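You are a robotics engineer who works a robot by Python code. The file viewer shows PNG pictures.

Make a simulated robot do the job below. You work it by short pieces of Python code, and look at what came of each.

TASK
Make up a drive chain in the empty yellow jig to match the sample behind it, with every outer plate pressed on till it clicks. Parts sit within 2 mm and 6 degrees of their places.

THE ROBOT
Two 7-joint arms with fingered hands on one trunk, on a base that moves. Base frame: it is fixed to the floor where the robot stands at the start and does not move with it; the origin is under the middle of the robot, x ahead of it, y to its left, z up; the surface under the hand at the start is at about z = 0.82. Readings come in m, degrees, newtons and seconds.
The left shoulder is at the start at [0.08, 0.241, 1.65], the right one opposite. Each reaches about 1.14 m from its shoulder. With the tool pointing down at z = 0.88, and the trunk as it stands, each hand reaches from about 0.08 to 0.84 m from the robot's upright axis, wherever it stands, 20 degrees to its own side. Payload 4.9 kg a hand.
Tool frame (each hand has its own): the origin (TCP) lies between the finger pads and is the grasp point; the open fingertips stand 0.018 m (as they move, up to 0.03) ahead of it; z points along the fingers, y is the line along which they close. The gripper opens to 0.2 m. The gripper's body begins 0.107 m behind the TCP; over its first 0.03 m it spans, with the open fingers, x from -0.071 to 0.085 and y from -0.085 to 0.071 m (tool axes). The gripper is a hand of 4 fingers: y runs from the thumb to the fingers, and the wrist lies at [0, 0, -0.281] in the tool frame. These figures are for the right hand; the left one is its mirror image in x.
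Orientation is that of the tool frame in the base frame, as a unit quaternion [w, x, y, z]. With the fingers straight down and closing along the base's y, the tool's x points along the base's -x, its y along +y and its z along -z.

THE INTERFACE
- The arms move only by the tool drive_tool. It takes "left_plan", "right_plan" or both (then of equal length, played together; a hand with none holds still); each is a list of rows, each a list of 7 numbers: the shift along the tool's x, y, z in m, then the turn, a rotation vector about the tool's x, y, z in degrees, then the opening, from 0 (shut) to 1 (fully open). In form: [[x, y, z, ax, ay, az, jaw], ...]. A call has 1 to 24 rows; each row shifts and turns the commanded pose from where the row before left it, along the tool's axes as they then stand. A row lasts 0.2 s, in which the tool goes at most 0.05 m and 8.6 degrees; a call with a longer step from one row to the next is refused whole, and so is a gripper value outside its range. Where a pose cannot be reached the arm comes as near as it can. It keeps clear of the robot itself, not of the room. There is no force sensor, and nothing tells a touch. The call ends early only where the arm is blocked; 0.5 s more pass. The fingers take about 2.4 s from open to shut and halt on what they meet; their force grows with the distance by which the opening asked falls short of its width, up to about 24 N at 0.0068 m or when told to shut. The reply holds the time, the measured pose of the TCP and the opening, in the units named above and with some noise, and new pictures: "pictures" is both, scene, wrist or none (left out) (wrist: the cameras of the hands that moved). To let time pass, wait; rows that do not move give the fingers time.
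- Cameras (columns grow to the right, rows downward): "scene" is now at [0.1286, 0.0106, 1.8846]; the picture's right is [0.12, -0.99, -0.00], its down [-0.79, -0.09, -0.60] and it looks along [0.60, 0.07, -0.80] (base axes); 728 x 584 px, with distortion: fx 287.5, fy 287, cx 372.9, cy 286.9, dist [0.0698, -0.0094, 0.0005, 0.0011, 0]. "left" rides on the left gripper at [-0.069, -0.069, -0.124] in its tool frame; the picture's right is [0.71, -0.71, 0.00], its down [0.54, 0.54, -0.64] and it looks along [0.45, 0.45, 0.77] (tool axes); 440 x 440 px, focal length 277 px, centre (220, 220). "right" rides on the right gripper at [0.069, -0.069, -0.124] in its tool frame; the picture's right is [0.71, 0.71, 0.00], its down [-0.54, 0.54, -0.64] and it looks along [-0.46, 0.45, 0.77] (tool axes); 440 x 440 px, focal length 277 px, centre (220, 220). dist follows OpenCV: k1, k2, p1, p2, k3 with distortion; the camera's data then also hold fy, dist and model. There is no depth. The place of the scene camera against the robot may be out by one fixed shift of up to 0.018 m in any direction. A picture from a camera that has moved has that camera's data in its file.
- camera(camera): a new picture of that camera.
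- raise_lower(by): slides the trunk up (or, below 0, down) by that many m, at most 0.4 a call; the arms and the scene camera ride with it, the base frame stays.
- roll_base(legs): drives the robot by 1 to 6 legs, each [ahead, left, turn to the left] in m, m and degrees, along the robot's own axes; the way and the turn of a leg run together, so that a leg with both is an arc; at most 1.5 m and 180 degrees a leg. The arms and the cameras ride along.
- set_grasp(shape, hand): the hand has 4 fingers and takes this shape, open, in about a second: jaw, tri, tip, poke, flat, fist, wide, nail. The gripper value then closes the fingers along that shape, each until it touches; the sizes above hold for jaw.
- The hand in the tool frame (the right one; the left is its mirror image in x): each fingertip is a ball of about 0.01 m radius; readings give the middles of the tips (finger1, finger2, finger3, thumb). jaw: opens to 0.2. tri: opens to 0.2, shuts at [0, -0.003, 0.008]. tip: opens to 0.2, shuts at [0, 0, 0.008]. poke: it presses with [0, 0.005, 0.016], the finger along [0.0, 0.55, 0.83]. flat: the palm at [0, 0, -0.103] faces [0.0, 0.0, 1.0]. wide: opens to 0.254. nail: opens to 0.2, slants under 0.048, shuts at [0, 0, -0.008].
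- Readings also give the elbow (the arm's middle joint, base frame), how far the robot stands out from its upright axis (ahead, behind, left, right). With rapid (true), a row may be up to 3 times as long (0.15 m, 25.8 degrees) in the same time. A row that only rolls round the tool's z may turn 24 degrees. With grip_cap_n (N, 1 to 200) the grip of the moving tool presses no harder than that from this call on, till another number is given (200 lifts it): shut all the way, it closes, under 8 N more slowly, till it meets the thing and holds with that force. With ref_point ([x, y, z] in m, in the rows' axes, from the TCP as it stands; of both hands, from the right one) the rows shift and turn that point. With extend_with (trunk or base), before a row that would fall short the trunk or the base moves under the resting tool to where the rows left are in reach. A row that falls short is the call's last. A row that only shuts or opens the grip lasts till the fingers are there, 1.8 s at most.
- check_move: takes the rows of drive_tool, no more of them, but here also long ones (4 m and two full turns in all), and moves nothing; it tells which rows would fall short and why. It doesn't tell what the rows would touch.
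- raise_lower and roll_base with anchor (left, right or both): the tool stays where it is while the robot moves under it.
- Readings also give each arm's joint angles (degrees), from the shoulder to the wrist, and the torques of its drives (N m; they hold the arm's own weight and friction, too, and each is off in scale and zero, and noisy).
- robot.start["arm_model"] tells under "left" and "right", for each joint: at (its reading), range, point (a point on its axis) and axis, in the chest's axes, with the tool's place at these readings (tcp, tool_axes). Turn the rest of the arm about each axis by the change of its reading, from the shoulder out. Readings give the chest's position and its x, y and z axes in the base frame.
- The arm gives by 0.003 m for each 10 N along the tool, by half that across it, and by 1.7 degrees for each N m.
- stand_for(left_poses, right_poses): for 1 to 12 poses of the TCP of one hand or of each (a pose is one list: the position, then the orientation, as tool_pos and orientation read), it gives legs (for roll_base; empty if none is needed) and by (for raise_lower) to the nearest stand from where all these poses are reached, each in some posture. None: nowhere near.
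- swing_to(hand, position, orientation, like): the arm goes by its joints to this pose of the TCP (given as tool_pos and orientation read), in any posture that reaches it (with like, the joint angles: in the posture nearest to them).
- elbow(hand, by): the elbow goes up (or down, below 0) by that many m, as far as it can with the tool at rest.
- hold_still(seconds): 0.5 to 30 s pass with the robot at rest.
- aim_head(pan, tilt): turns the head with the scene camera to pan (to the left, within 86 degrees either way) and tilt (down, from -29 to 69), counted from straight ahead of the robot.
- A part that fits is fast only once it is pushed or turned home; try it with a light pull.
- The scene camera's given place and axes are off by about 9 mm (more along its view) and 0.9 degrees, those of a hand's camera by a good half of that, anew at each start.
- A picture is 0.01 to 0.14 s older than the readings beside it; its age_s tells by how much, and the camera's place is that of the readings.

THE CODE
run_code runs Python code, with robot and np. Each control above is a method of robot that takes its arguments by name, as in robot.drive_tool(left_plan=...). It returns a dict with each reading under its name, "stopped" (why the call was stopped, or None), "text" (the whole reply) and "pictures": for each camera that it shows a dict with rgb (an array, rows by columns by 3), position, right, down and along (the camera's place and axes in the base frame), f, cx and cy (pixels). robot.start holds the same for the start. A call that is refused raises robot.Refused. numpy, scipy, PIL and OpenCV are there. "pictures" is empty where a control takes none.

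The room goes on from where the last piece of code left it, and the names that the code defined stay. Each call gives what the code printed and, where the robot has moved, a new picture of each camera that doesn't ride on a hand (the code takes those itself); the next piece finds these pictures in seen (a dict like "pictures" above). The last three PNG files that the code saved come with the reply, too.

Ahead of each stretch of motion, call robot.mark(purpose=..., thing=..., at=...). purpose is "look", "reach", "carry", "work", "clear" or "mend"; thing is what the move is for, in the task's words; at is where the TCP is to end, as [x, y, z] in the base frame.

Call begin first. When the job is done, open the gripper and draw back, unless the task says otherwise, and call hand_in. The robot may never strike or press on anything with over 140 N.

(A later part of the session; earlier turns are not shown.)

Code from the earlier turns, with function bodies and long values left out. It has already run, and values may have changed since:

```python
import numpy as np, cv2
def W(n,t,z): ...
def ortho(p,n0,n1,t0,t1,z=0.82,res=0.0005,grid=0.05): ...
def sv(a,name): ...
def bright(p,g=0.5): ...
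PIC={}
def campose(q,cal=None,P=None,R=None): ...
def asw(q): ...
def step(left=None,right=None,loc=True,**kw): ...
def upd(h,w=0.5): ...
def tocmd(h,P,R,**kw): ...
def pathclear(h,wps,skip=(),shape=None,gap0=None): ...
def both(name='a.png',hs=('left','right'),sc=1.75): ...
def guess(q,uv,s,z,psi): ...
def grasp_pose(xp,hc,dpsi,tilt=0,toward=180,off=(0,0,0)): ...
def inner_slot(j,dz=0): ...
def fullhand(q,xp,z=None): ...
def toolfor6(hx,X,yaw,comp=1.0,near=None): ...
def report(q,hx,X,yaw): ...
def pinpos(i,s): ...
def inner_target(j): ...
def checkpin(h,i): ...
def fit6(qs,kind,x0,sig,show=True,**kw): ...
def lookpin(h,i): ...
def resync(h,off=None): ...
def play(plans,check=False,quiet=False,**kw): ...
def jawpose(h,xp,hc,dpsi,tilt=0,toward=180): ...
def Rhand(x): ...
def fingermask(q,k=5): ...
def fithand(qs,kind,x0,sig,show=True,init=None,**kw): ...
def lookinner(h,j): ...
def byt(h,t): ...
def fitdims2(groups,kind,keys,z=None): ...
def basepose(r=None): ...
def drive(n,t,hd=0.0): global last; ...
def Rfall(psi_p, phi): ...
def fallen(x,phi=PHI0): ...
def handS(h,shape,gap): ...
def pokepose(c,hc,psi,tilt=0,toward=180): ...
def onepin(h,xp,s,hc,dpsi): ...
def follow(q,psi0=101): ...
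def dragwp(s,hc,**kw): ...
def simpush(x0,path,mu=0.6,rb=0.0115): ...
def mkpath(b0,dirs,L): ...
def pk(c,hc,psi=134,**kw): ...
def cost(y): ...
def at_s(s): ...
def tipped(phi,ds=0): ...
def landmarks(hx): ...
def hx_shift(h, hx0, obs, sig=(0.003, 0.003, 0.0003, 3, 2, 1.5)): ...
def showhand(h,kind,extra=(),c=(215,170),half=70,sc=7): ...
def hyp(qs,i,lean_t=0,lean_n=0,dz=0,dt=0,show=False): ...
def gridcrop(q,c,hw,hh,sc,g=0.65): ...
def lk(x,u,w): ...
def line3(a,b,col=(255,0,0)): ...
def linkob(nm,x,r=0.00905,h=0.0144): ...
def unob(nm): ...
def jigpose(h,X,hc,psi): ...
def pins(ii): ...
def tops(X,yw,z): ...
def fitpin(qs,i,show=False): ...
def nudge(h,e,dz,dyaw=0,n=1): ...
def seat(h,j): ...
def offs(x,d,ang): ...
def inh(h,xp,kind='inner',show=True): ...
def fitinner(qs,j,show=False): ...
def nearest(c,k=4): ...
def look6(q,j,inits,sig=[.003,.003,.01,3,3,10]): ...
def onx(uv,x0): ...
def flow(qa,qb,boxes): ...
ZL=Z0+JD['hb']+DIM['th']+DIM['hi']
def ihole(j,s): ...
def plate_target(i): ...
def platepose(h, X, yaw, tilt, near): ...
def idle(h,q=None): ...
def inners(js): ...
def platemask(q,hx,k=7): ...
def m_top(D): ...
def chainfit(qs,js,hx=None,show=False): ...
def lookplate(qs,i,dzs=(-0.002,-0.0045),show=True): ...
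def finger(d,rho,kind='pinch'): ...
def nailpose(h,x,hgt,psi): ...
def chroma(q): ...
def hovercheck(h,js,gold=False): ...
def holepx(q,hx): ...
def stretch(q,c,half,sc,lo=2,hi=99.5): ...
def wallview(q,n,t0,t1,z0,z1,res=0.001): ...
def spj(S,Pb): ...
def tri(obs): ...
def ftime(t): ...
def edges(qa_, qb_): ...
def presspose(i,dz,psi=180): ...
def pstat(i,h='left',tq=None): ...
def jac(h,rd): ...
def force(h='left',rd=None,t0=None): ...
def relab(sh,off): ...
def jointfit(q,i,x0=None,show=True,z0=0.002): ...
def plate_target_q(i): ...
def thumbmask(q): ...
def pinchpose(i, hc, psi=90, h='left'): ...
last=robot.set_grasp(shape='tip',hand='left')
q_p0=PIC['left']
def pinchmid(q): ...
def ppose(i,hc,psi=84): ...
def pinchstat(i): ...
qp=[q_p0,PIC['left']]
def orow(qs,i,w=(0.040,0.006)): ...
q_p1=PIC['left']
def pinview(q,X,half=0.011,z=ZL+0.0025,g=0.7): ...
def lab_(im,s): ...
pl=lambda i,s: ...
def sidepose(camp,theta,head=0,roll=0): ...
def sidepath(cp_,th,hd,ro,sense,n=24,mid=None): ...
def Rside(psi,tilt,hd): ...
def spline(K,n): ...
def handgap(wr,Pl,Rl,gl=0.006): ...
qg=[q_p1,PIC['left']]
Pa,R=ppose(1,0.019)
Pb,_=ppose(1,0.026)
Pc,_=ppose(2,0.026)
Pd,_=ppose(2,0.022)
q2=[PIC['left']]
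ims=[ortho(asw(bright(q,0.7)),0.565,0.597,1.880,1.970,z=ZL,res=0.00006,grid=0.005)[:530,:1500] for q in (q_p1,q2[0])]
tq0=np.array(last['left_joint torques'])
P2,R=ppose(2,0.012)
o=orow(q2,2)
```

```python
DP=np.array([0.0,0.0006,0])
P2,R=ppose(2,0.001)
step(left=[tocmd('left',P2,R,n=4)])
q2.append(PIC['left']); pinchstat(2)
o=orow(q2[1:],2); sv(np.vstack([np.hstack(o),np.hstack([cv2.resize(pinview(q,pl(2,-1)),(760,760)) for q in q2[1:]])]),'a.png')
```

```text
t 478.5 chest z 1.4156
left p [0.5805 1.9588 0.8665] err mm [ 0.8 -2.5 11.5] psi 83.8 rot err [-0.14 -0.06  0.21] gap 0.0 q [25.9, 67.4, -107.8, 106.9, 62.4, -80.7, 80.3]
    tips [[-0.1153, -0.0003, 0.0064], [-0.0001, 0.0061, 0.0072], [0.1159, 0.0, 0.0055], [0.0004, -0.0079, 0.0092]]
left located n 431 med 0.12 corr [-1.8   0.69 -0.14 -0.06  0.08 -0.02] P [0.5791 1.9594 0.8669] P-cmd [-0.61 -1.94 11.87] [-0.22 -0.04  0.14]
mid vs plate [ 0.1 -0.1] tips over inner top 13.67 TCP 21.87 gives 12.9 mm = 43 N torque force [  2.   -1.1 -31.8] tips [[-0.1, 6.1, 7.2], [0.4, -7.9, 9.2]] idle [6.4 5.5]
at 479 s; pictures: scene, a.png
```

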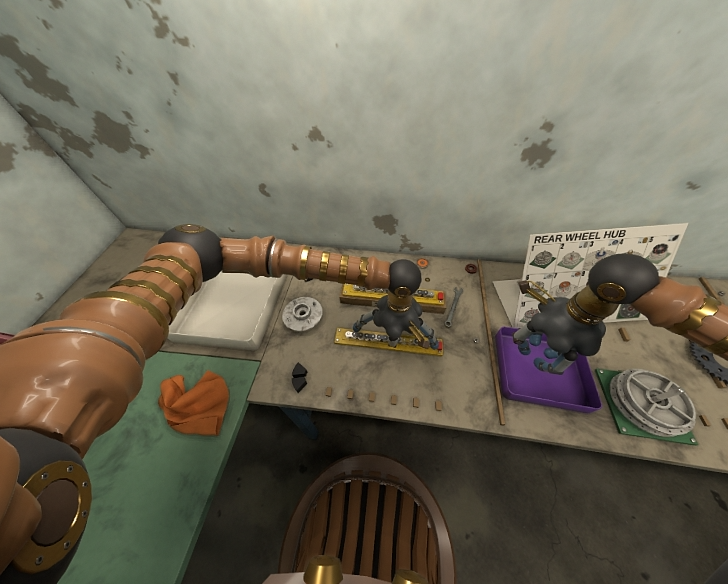

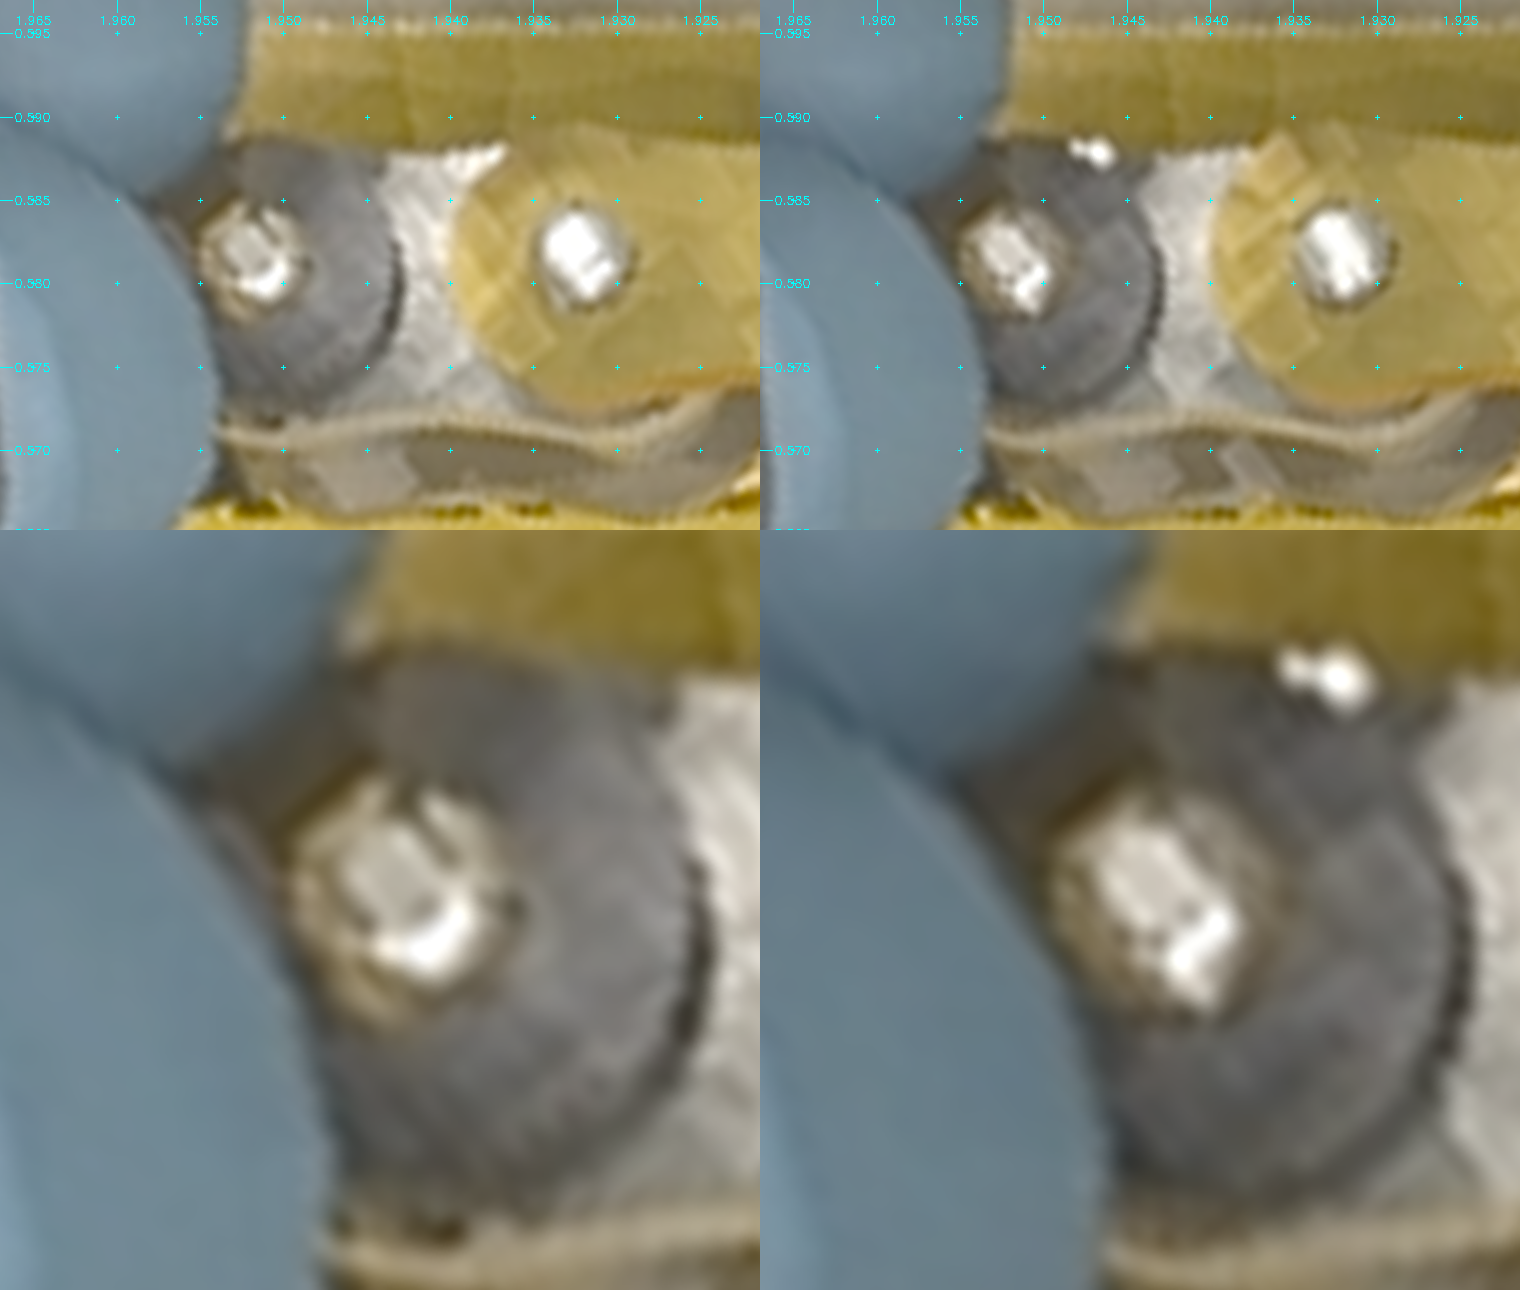

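```python
DP=np.array([0.0,0.0003,0])
Pd,R=ppose(2,0.022)
robot.mark(purpose='clear',thing='outer plate',at=list(W(*Pd)))
step(left=[tocmd('left',Pd,R,n=3)])
q2.append(PIC['left']); pinchstat(2)
qq=[q2[0],q2[-1]]
o=orow(qq,2); sv(np.vstack([np.hstack(o),np.hstack([cv2.resize(pinview(q,pl(2,-1)),(760,760)) for q in qq])]),'a.png')
```

```text
t 480.4 chest z 1.4167
left p [0.5794 1.9619 0.875 ] err mm [-0.2  0.8 -1. ] psi 83.7 rot err [0.07 0.09 0.11] gap 0.0 q [26.1, 68.1, -107.4, 108.0, 63.1, -81.5, 80.8]
    tips [[-0.1153, -0.0003, 0.0064], [0.0, 0.0068, 0.0074], [0.1159, 0.0, 0.0055], [-0.0001, -0.0077, 0.0079]]
left located n 644 med 0.13 corr [-1.79 -0.45 -0.13 -0.02  0.08 -0.03] P [0.5784 1.9612 0.8749] P-cmd [-1.22  0.13 -1.1 ] [-0.    0.16  0.09]
mid vs plate [-0.1  1.4] tips over inner top 22.25 TCP 29.90 gives -0.1 mm = -0 N torque force [ 0.8 -0.9  0. ] tips [[0.0, 6.8, 7.4], [-0.1, -7.7, 7.9]] idle [6.4 5.5]
at 480 s; pictures: scene, a.png
```

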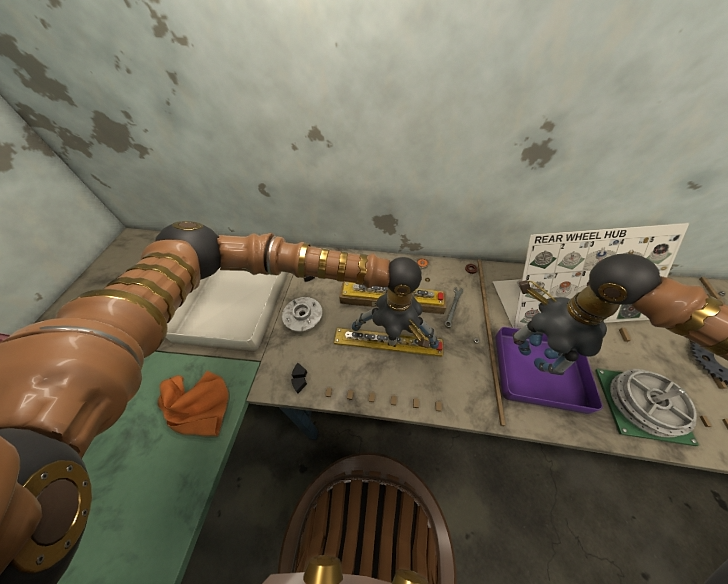

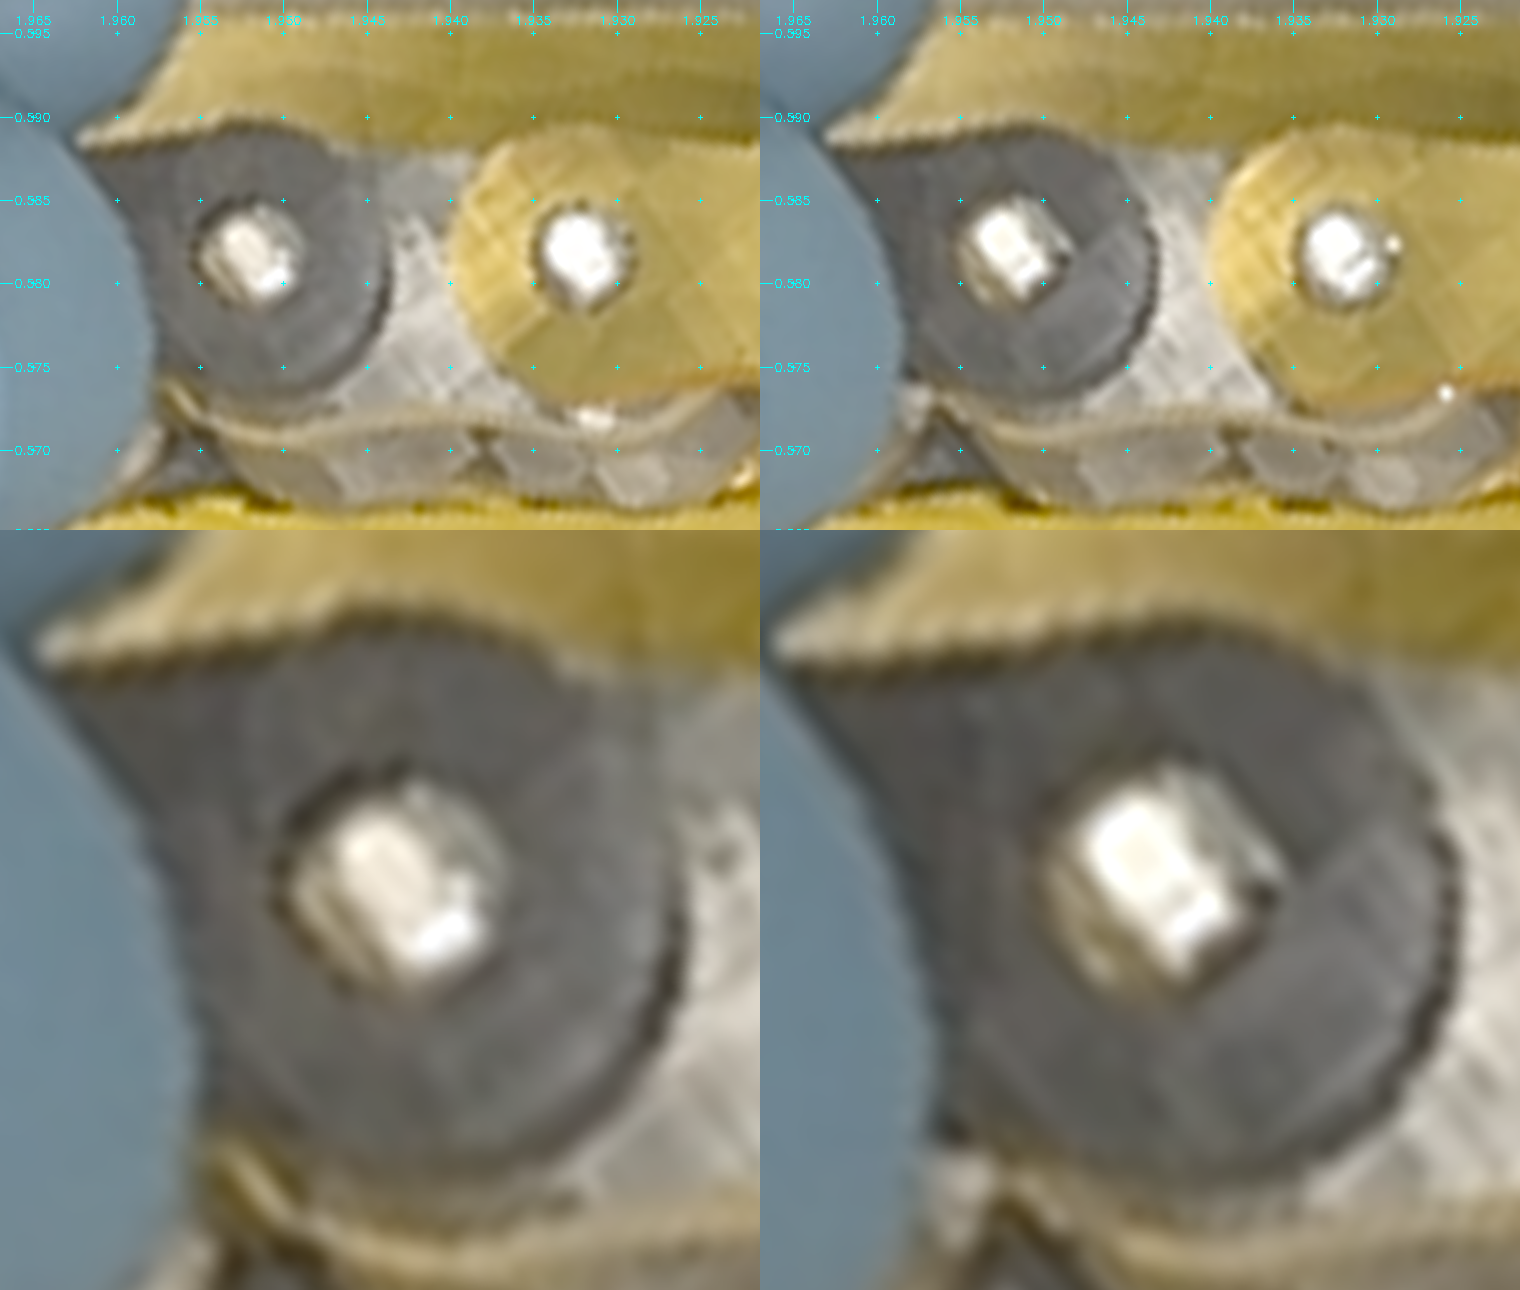

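```python
QP={2:q2}
def hover(i,j=None):
    global tq0
    Pb,R=ppose(i,0.025); Pd,_=ppose(i,0.022); w=[]
    if j is not None: w=[tocmd('left',ppose(j,0.019)[0],R,n=2),tocmd('left',ppose(j,0.025)[0]+[0,0.004*np.sign(i-j),0],R,n=1)]
    robot.mark(purpose='reach',thing='outer plate',at=list(W(*Pd)))
    step(left=w+[tocmd('left',Pb-[0,0.004*np.sign(i-(j if j is not None else i-1)),0],R,n=2),tocmd('left',Pd,R,n=1)])
    QP[i]=[PIC['left']]; pinchstat(i); upd('left',0.5); tq0=np.array(last['left_joint torques'])
def press(i,hc=0.0005):
    P1,R=ppose(i,0.014); P2,_=ppose(i,hc)
    robot.mark(purpose='work',thing='outer plate',at=list(W(*P1)))
    step(left=[tocmd('left',P1,R,n=3),tocmd('left',P2,R,n=4)])
    QP[i].append(PIC['left']); pinchstat(i)
    qq=[QP[i][0],QP[i][-1]]; o=orow(qq,i); sv(np.vstack([np.hstack(o),np.hstack([cv2.resize(pinview(q,pl(i,-1)),(760,760)) for q in qq])]),'a.png')
hover(3)
ims=[ortho(asw(bright(q,0.7)),0.565,0.597,1.918,2.008,z=ZL,res=0.00006,grid=0.005)[:530,:1500] for q in (q2[0],QP[3][0])]
sv(np.vstack(ims),'a.png')
```

```text
t 481.6 chest z 1.4165
left p [0.5787 1.9979 0.8752] err mm [-0.4 -1.2 -0.8] psi 83.7 rot err [0.12 0.19 0.11] gap 0.0 q [31.2, 68.9, -109.3, 110.9, 62.8, -80.9, 79.0]
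    tips [[-0.1153, -0.0003, 0.0064], [0.0, 0.0068, 0.0074], [0.1159, 0.0, 0.0055], [-0.0001, -0.0077, 0.0079]]
left located n 130 med 0.28 corr [-1.45 -0.09 -0.28 -0.    0.05 -0.04] P [0.5772 1.9986 0.8749] P-cmd [-1.87 -0.55 -1.14] [0.05 0.21 0.04]
mid vs plate [-0.8  0.7] tips over inner top 22.21 TCP 29.85 gives -0.1 mm = -0 N torque force [-0.2  0.1  0.9] tips [[0.0, 6.8, 7.4], [-0.1, -7.7, 7.9]] idle [6.4 5.5]
at 482 s; pictures: scene, a.png
```

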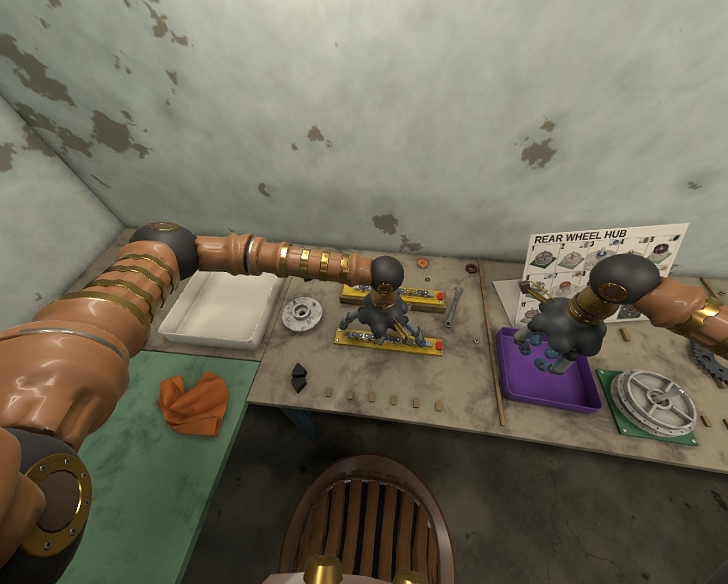

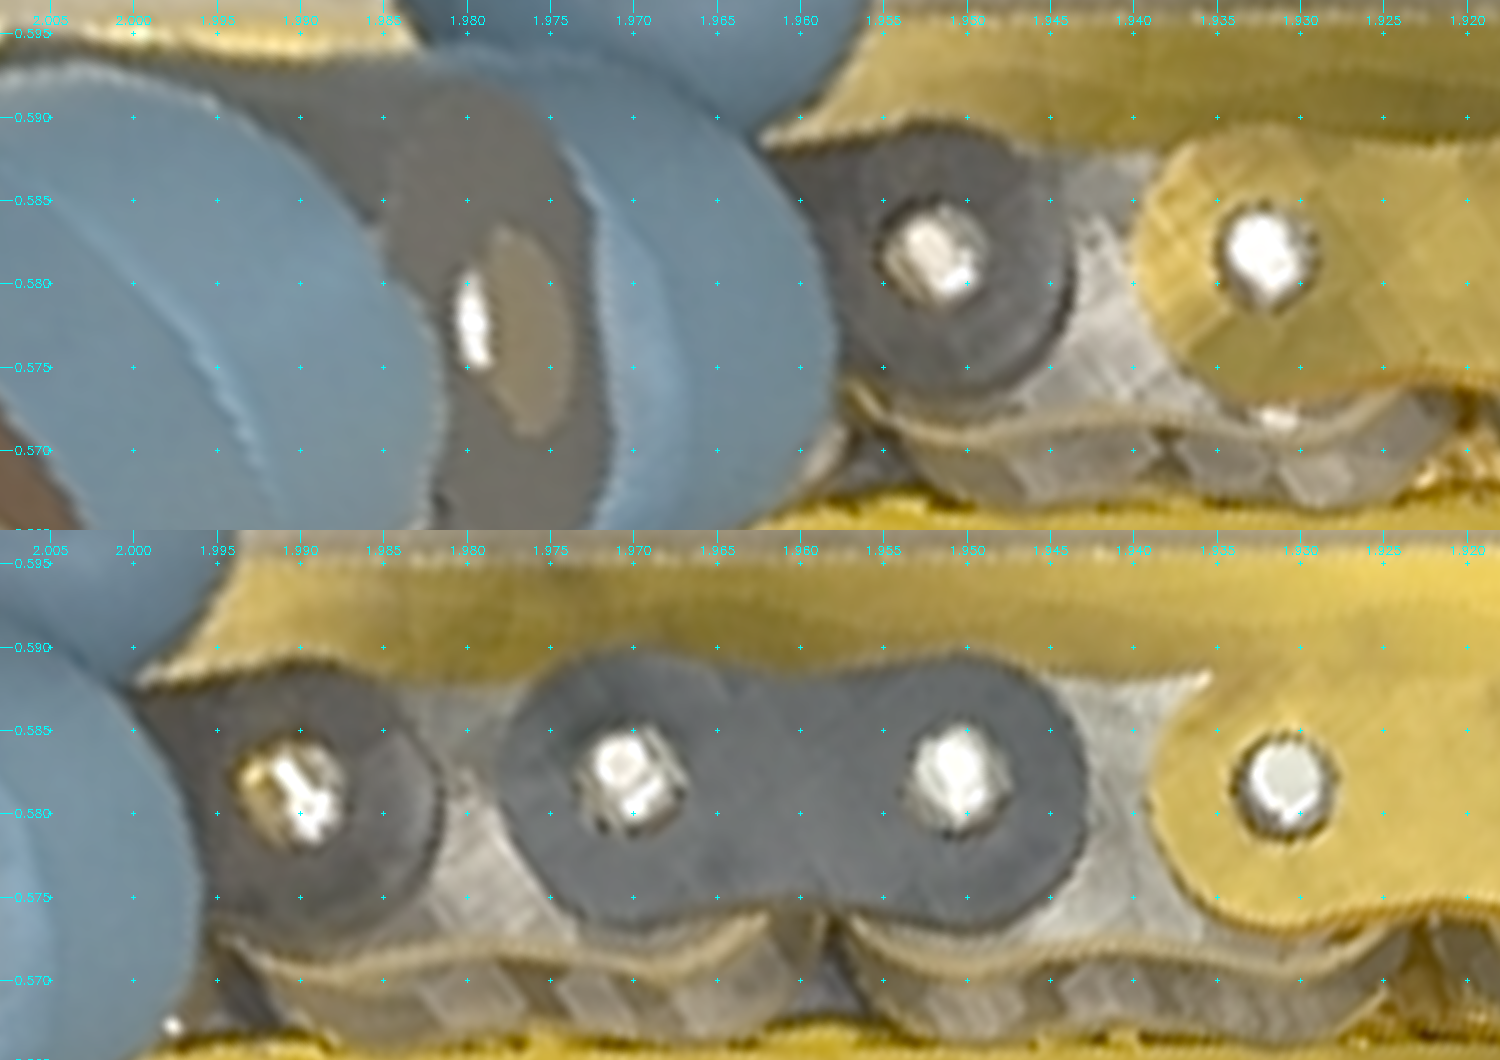

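```python
DP=np.array([0.0002,0.0,0]); press(3,0.0)
```

```text
t 483.2 chest z 1.4144
left p [0.5781 1.997  0.8669] err mm [-1.3 -1.6 12.8] psi 84.1 rot err [-0.23 -0.15  0.29] gap 0.0 q [31.3, 67.9, -109.5, 109.9, 61.8, -80.2, 78.7]
    tips [[-0.1153, -0.0003, 0.0064], [0.0018, 0.0061, 0.0075], [0.1159, 0.0, 0.0055], [0.0001, -0.0084, 0.009]]
left located n 157 med 0.19 corr [-0.88  0.45  0.26  0.02  0.09 -0.07] P [0.5782 1.9971 0.8665] P-cmd [-1.21 -1.49 12.43] [-0.24 -0.09  0.22]
mid vs plate [-0.3  0.3] tips over inner top 13.25 TCP 21.50 gives 13.5 mm = 45 N torque force [ -0.4  -2.5 -37.6] tips [[1.8, 6.1, 7.5], [0.1, -8.4, 9.0]] idle [6.4 5.5]
at 484 s; pictures: scene, a.png
```

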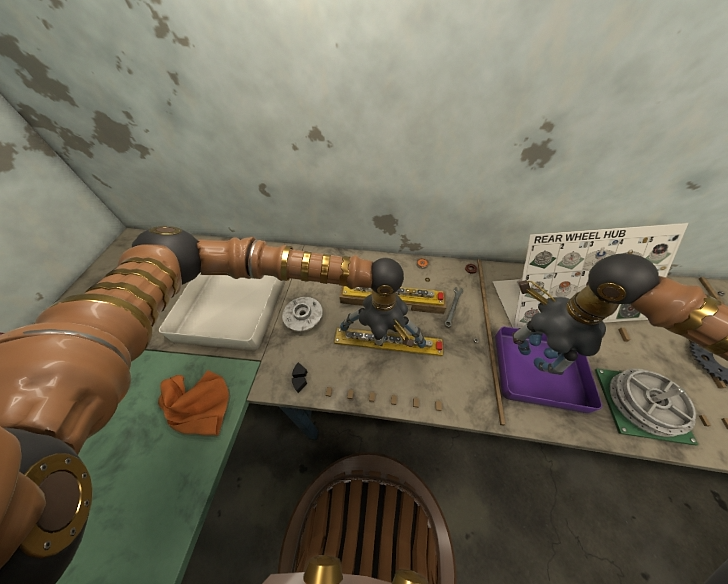

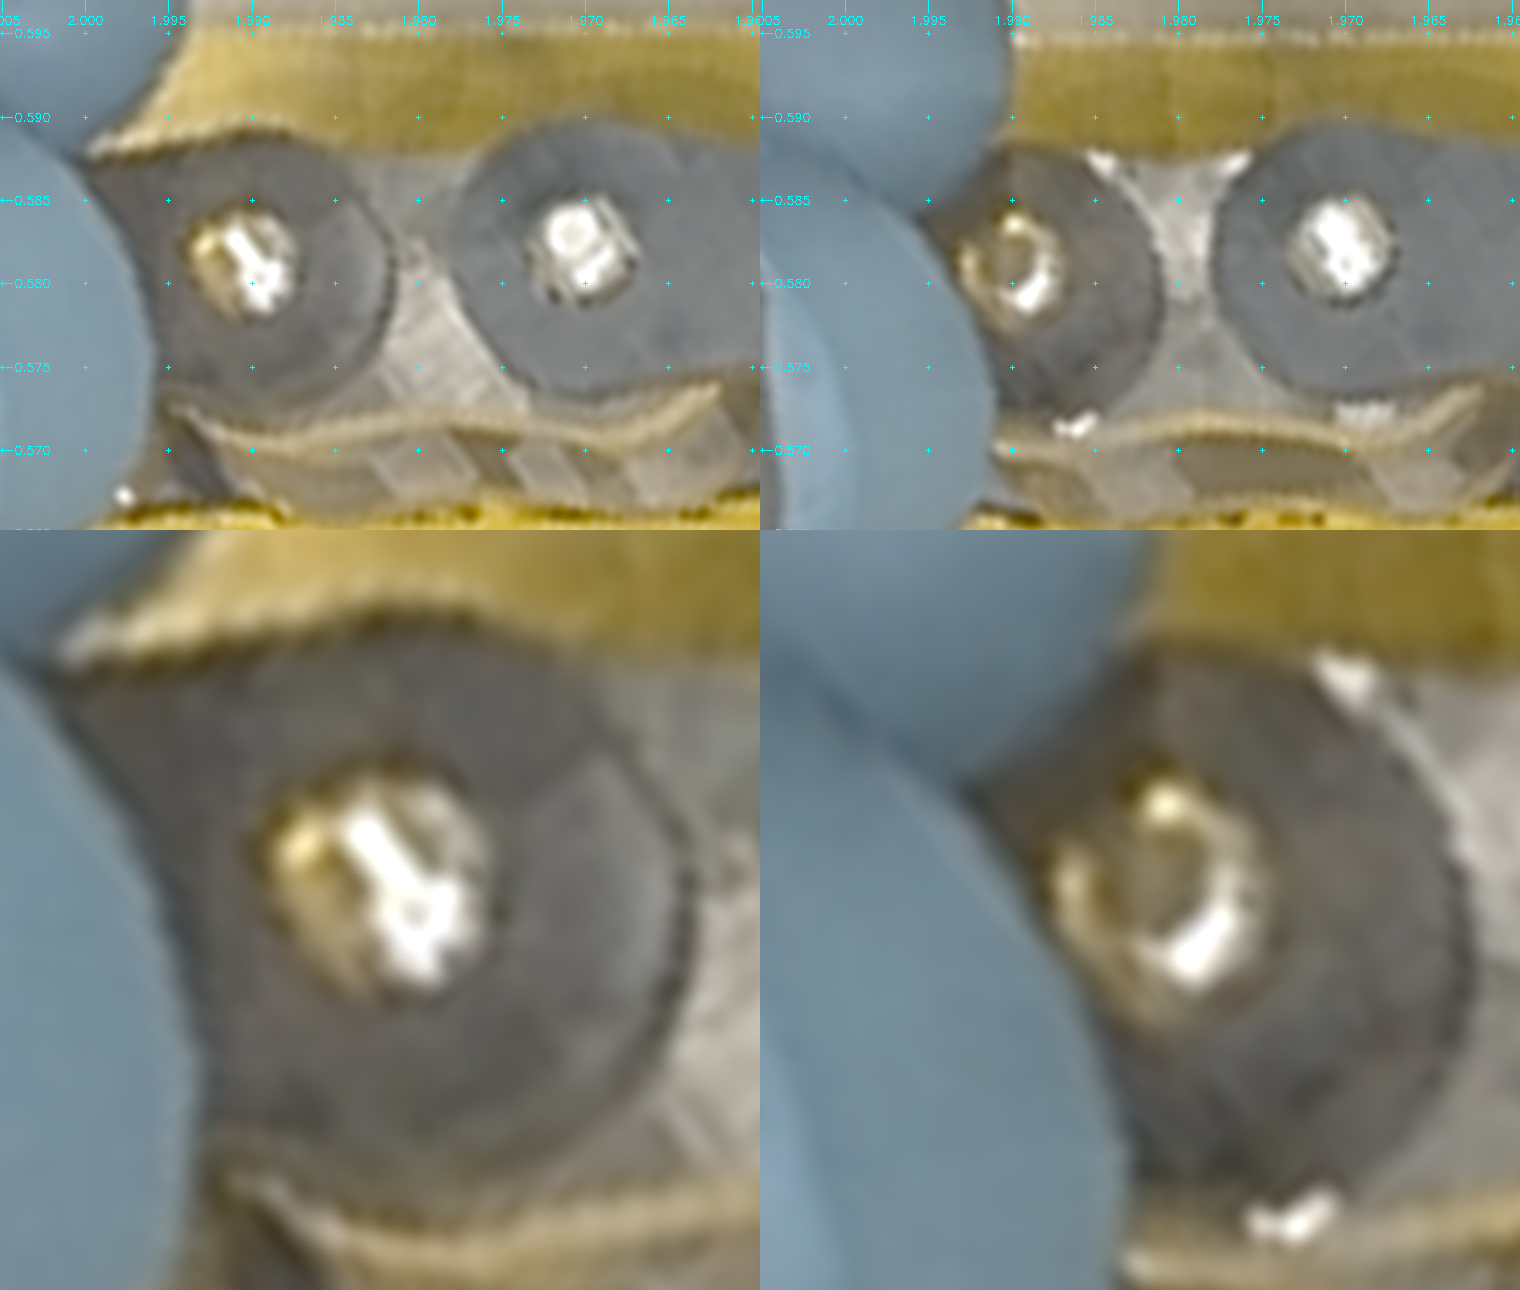

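```python
hover(4,3)
ims=[ortho(asw(bright(q,0.7)),0.565,0.597,1.956,2.046,z=ZL,res=0.00006,grid=0.005)[:530,:1500] for q in (QP[3][0],QP[4][0])]
sv(np.vstack(ims),'a.png')
```

```text
t 485.3 chest z 1.4154
left p [0.5781 2.0369 0.8755] err mm [-1.3  0.7 -0.6] psi 84.1 rot err [-0.13  0.05  0.29] gap 0.0 q [36.1, 70.2, -111.1, 113.4, 62.9, -79.7, 77.2]
    tips [[-0.1153, -0.0003, 0.0064], [-0.0002, 0.0075, 0.007], [0.1159, 0.0, 0.0055], [0.0001, -0.0084, 0.009]]
left located n 120 med 0.46 corr [-1.62 -0.57 -0.05  0.09 -0.06  0.01] P [0.5768 2.0357 0.8757] P-cmd [-2.51 -0.56 -0.41] [-0.04  0.06  0.26]
mid vs plate [-1.1  0.2] tips over inner top 22.67 TCP 30.66 gives 0.7 mm = 2 N torque force [ 0.8 -0.6 -2.8] tips [[-0.2, 7.5, 7.0], [0.1, -8.4, 9.0]] idle [6.4 5.5]
at 485 s; pictures: scene, a.png
```

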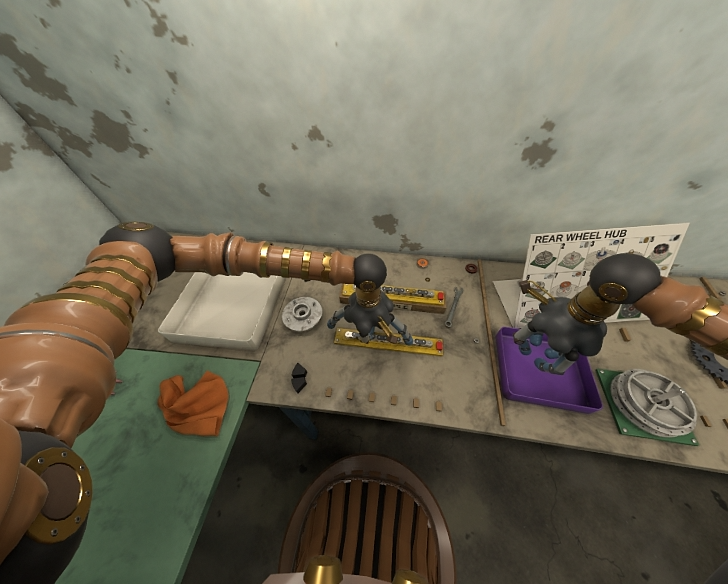

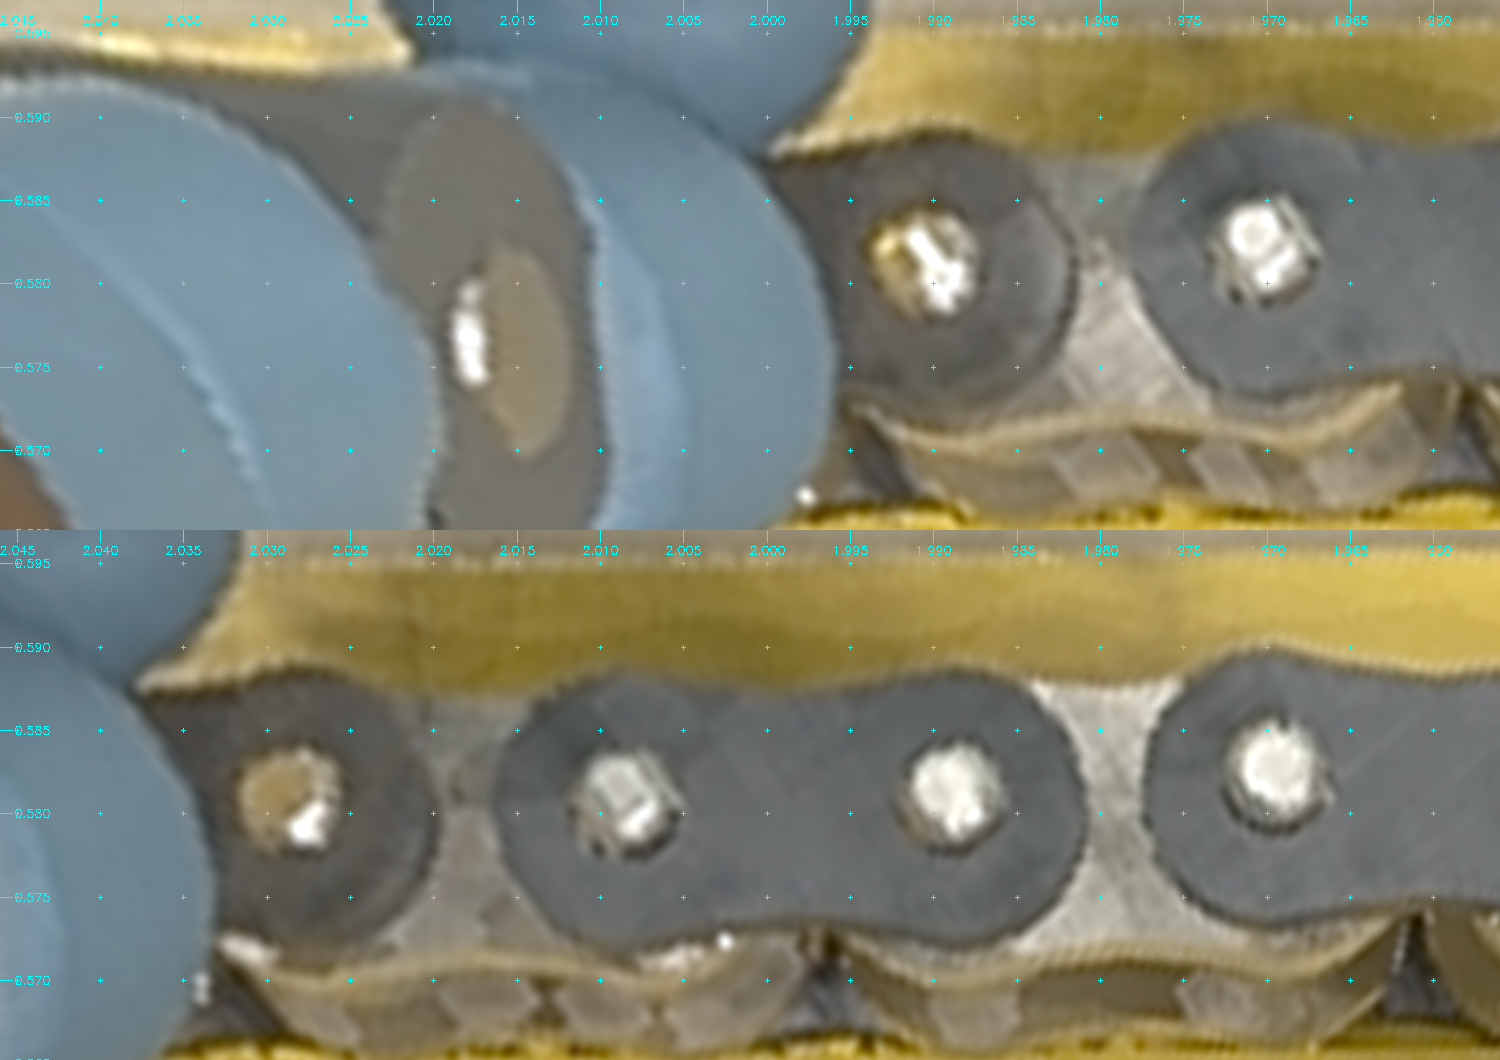

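```python
DP=np.array([0.0003,0.0002,0]); press(4,0.0)
```

```text
t 487.1 chest z 1.414
left p [0.579  2.0371 0.867 ] err mm [-0.9  0.7 13.2] psi 84.2 rot err [-0.29 -0.09  0.41] gap 0.0 q [35.9, 69.3, -111.4, 112.0, 62.2, -79.1, 76.4]
    tips [[-0.1153, -0.0003, 0.0064], [0.0013, 0.0062, 0.0061], [0.1159, 0.0, 0.0055], [-0.0001, -0.0081, 0.0072]]
left located n 288 med 0.21 corr [-1.61 -1.28  0.04  0.1  -0.05 -0.04] P [0.578  2.035  0.8668] P-cmd [-1.83 -1.32 13.02] [-0.13 -0.11  0.31]
mid vs plate [-0.3  0.2] tips over inner top 15.11 TCP 21.76 gives 13.8 mm = 46 N torque force [  2.1  -1.1 -38.9] tips [[1.3, 6.2, 6.1], [-0.1, -8.1, 7.2]] idle [6.4 5.5]
at 488 s; pictures: scene, a.png
```

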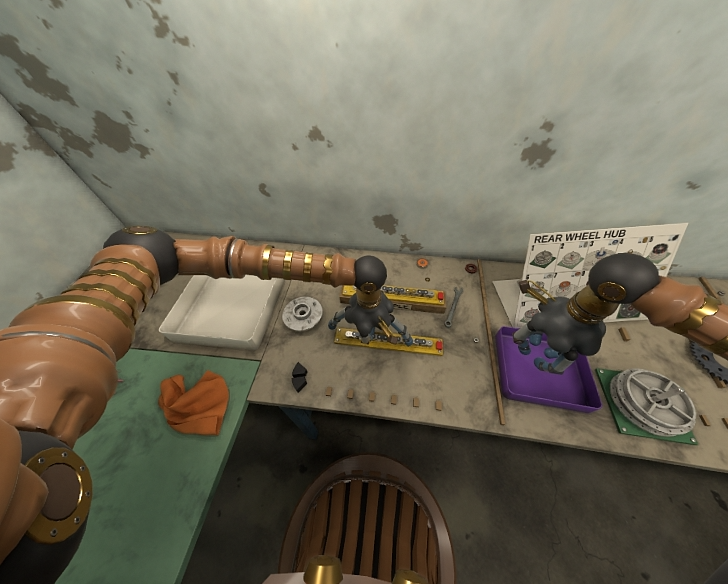

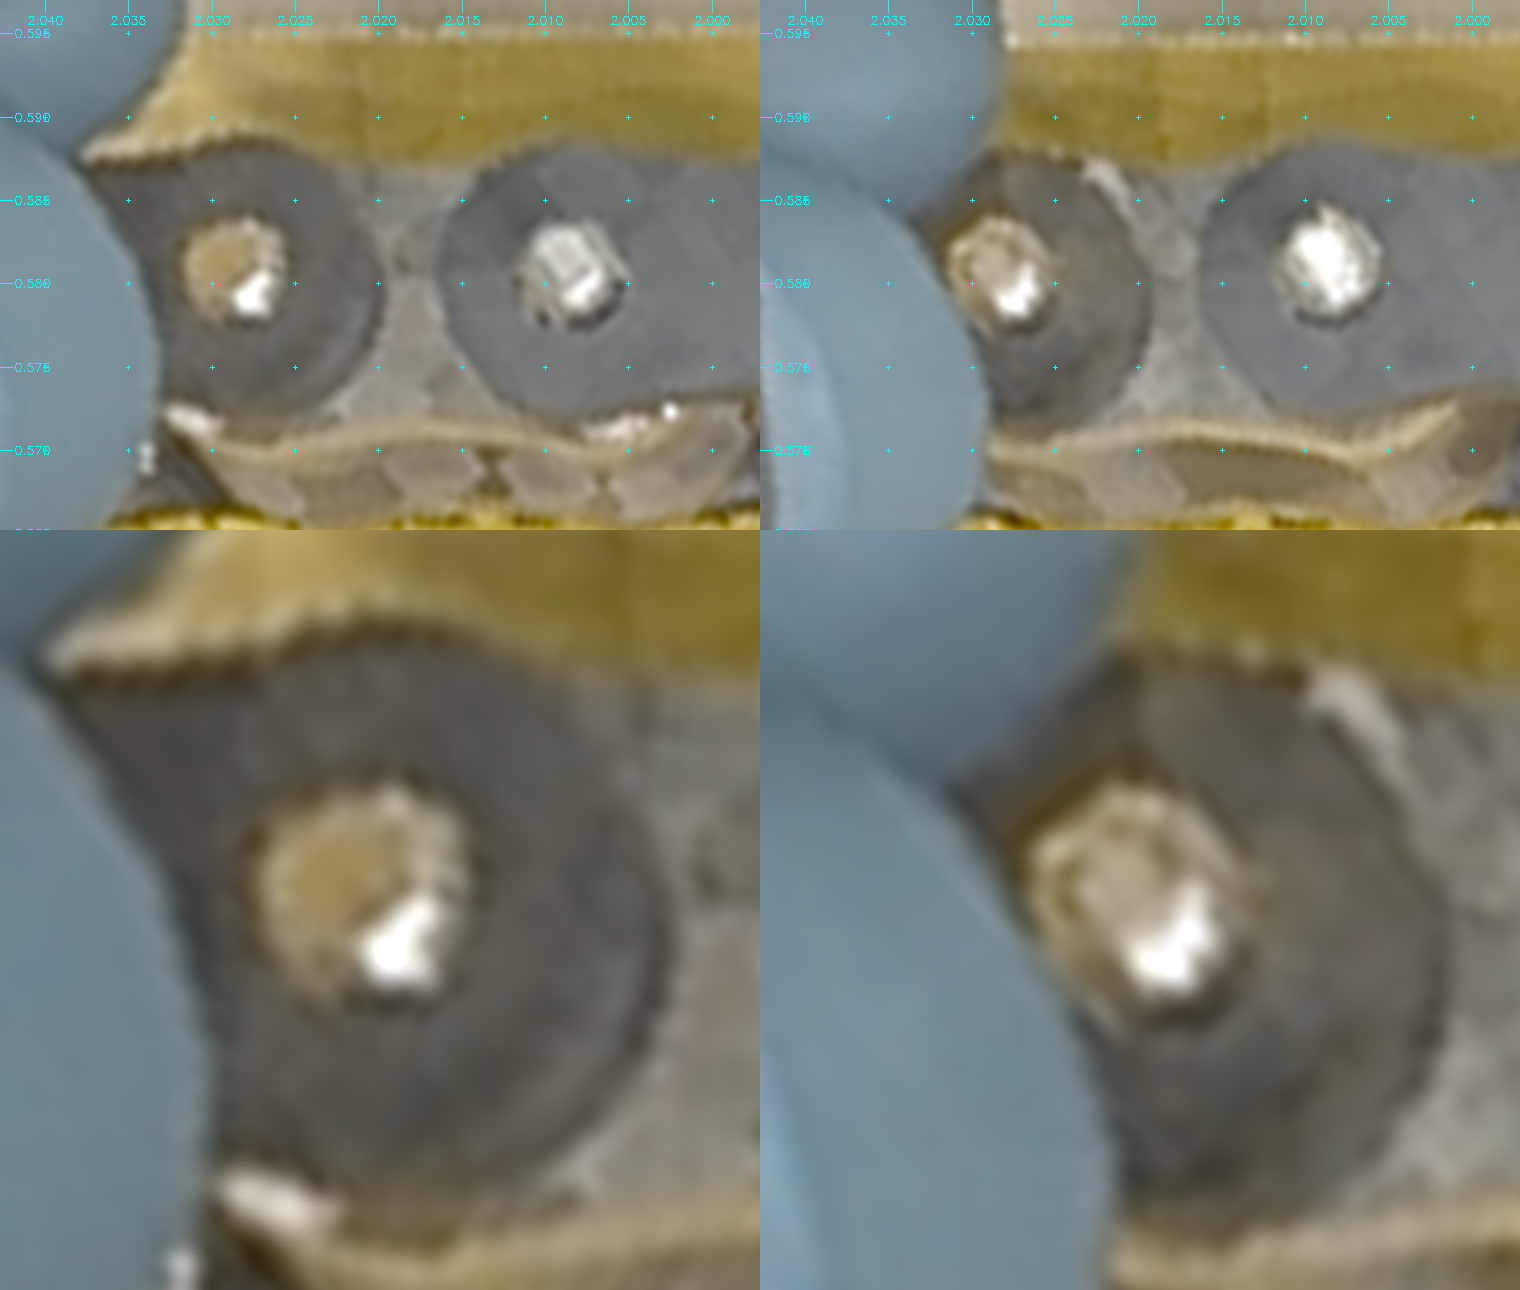

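```python
from scipy.ndimage import gaussian_filter1d
def prof(q,i,s):
    X=pl(i,s); cpos=campose(q)[0]; z=ZL+0.004; h=0.012
    im=ortho(asw(q),X[0]-h,X[0]+h,X[1]-h,X[1]+h,z=z,res=0.00005,grid=0)[:478,:478].astype(float)
    return im,(X-cpos[:2])/(cpos[2]-z)
items=[('0 loose',q_p0,0,-1),('0 10N',qp[1],0,-1),('0 38N',qp[3],0,-1),('0 aft R',q_p1,0,-1),('0 aft L',q_p1,0,1),('1 hov',q_p1,1,-1),('1 45N',qg[2],1,-1),('1 aft L',q2[0],1,1),
 ('2 loose',q2[0],2,-1),('2 38N',q2[2],2,-1),('2 aft',q2[3],2,-1),('2 aft L',QP[3][0],2,1),('3 loose',QP[3][0],3,-1),('3 40N',QP[3][1],3,-1),('3 aft R',QP[4][0],3,-1),('3 aft L',QP[4][0],3,1),('4 loose',QP[4][0],4,-1),('4 40N',QP[4][1],4,-1)]
tiles=[]
for nm,q,i,s in items:
    im,k=prof(q,i,s); t=(255*(im/255)**0.6).astype(np.uint8)[40:440,90:390].copy()
    for y in range(0,400,20): cv2.line(t,(0,y),(6 if y%100 else 14,y),(0,255,255),1)
    tiles.append(lab_(t,nm))
sv(np.vstack([np.hstack(tiles[k:k+6]) for k in (0,6,12)]),'a.png')
```

```text
at 488 s; pictures: a.png
```

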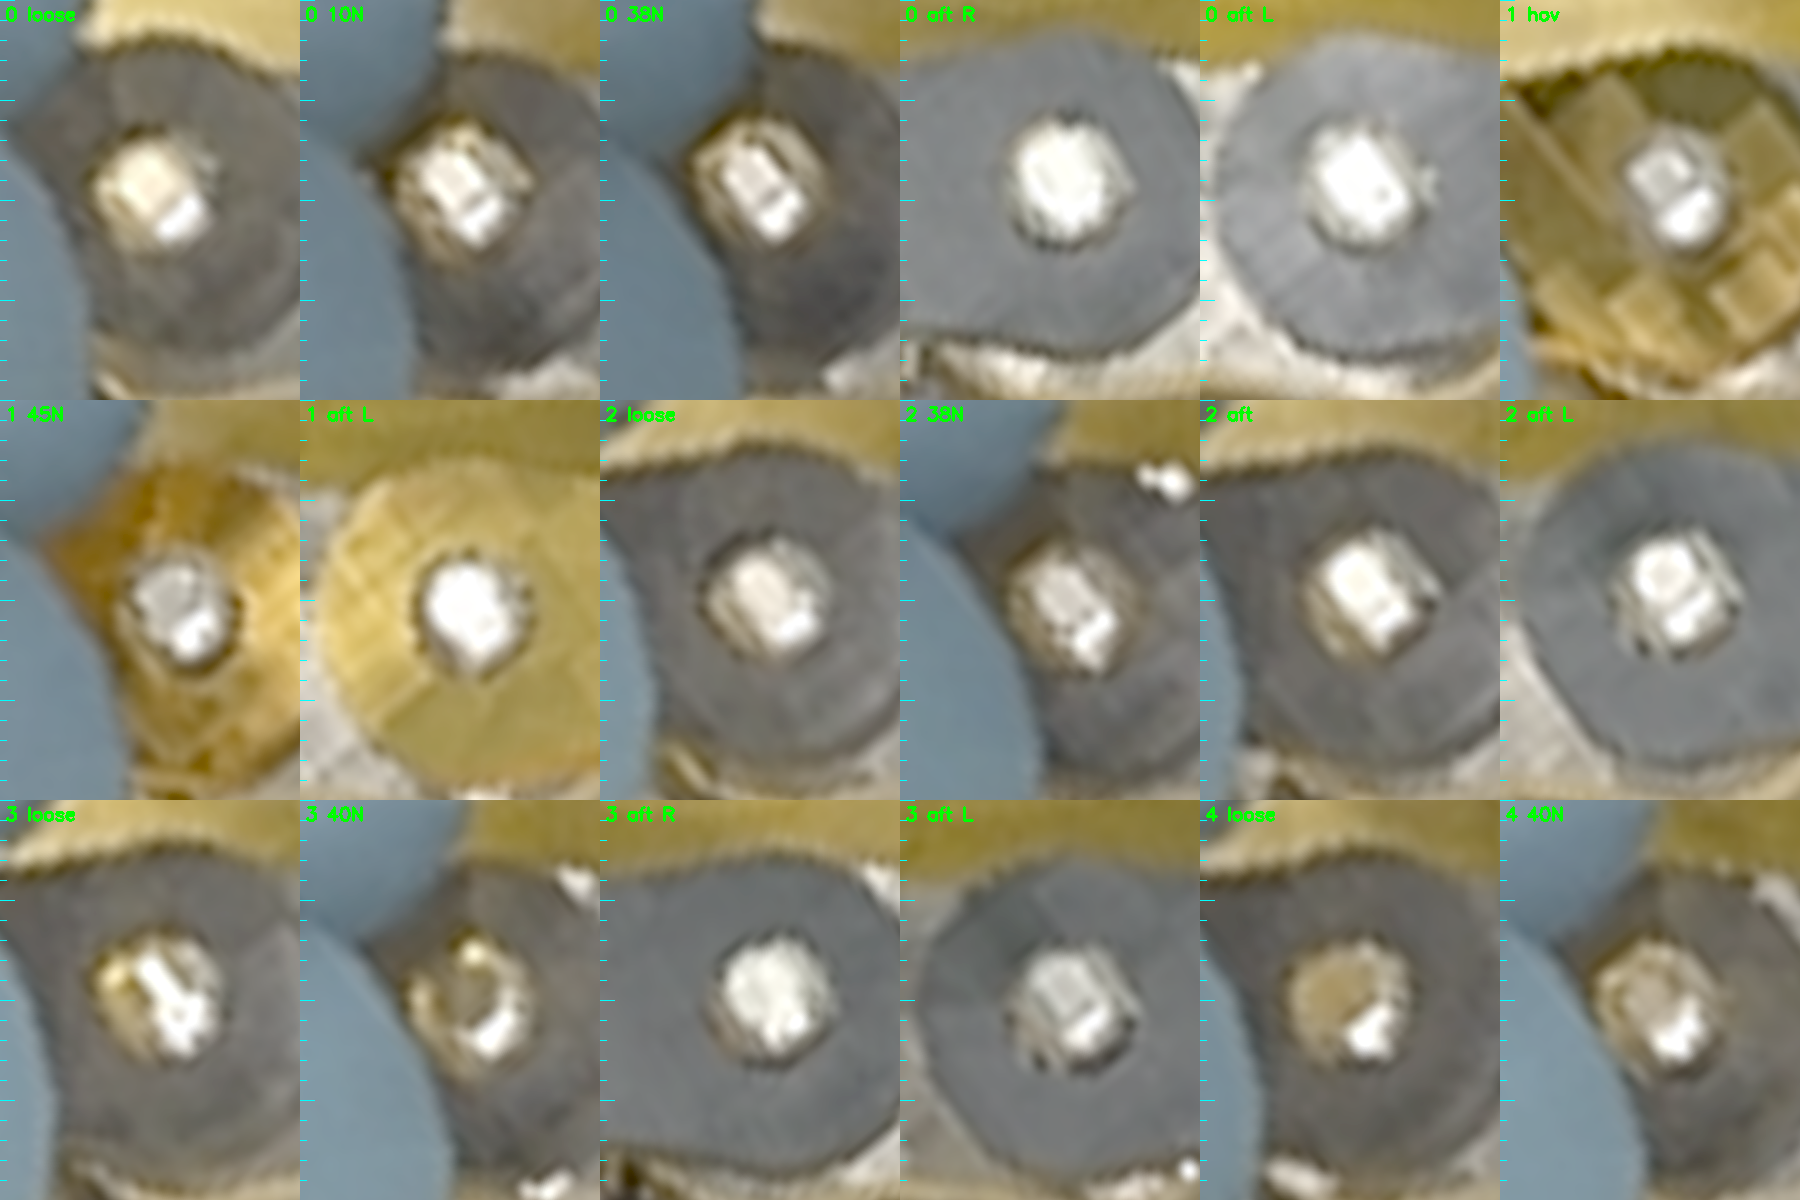

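```python
DP=np.array([0.0001,0.0002,0])
P2,R=ppose(4,-0.007)
step(left=[tocmd('left',P2,R,n=4)])
QP[4].append(PIC['left']); pinchstat(4)
qq=QP[4][1:]; o=orow(qq,4); sv(np.vstack([np.hstack(o),np.hstack([cv2.resize(pinview(q,pl(4,-1)),(760,760)) for q in qq])]),'a.png')
```

```text
t 491.9 chest z 1.4155
left p [0.5793 2.0367 0.8667] err mm [-0.3  0.4 19.9] psi 84.1 rot err [-0.29 -0.09  0.31] gap 0.0 q [36.0, 69.1, -111.3, 111.8, 62.0, -79.1, 76.3]
    tips [[-0.1153, -0.0003, 0.0064], [0.0013, 0.0062, 0.0061], [0.1159, 0.0, 0.0055], [-0.0003, -0.0071, 0.0084]]
left located n 441 med 0.14 corr [-1.55 -1.27  0.09  0.05 -0.12  0.03] P [0.5783 2.0346 0.8665] P-cmd [-1.33 -1.71 19.69] [-0.21 -0.25  0.33]
mid vs plate [ 0.5 -0.3] tips over inner top 14.18 TCP 21.43 gives 20.4 mm = 68 N torque force [  2.2  -4.5 -54.1] tips [[1.3, 6.2, 6.1], [-0.3, -7.1, 8.4]] idle [6.4 5.5]
at 492 s; pictures: scene, a.png
```

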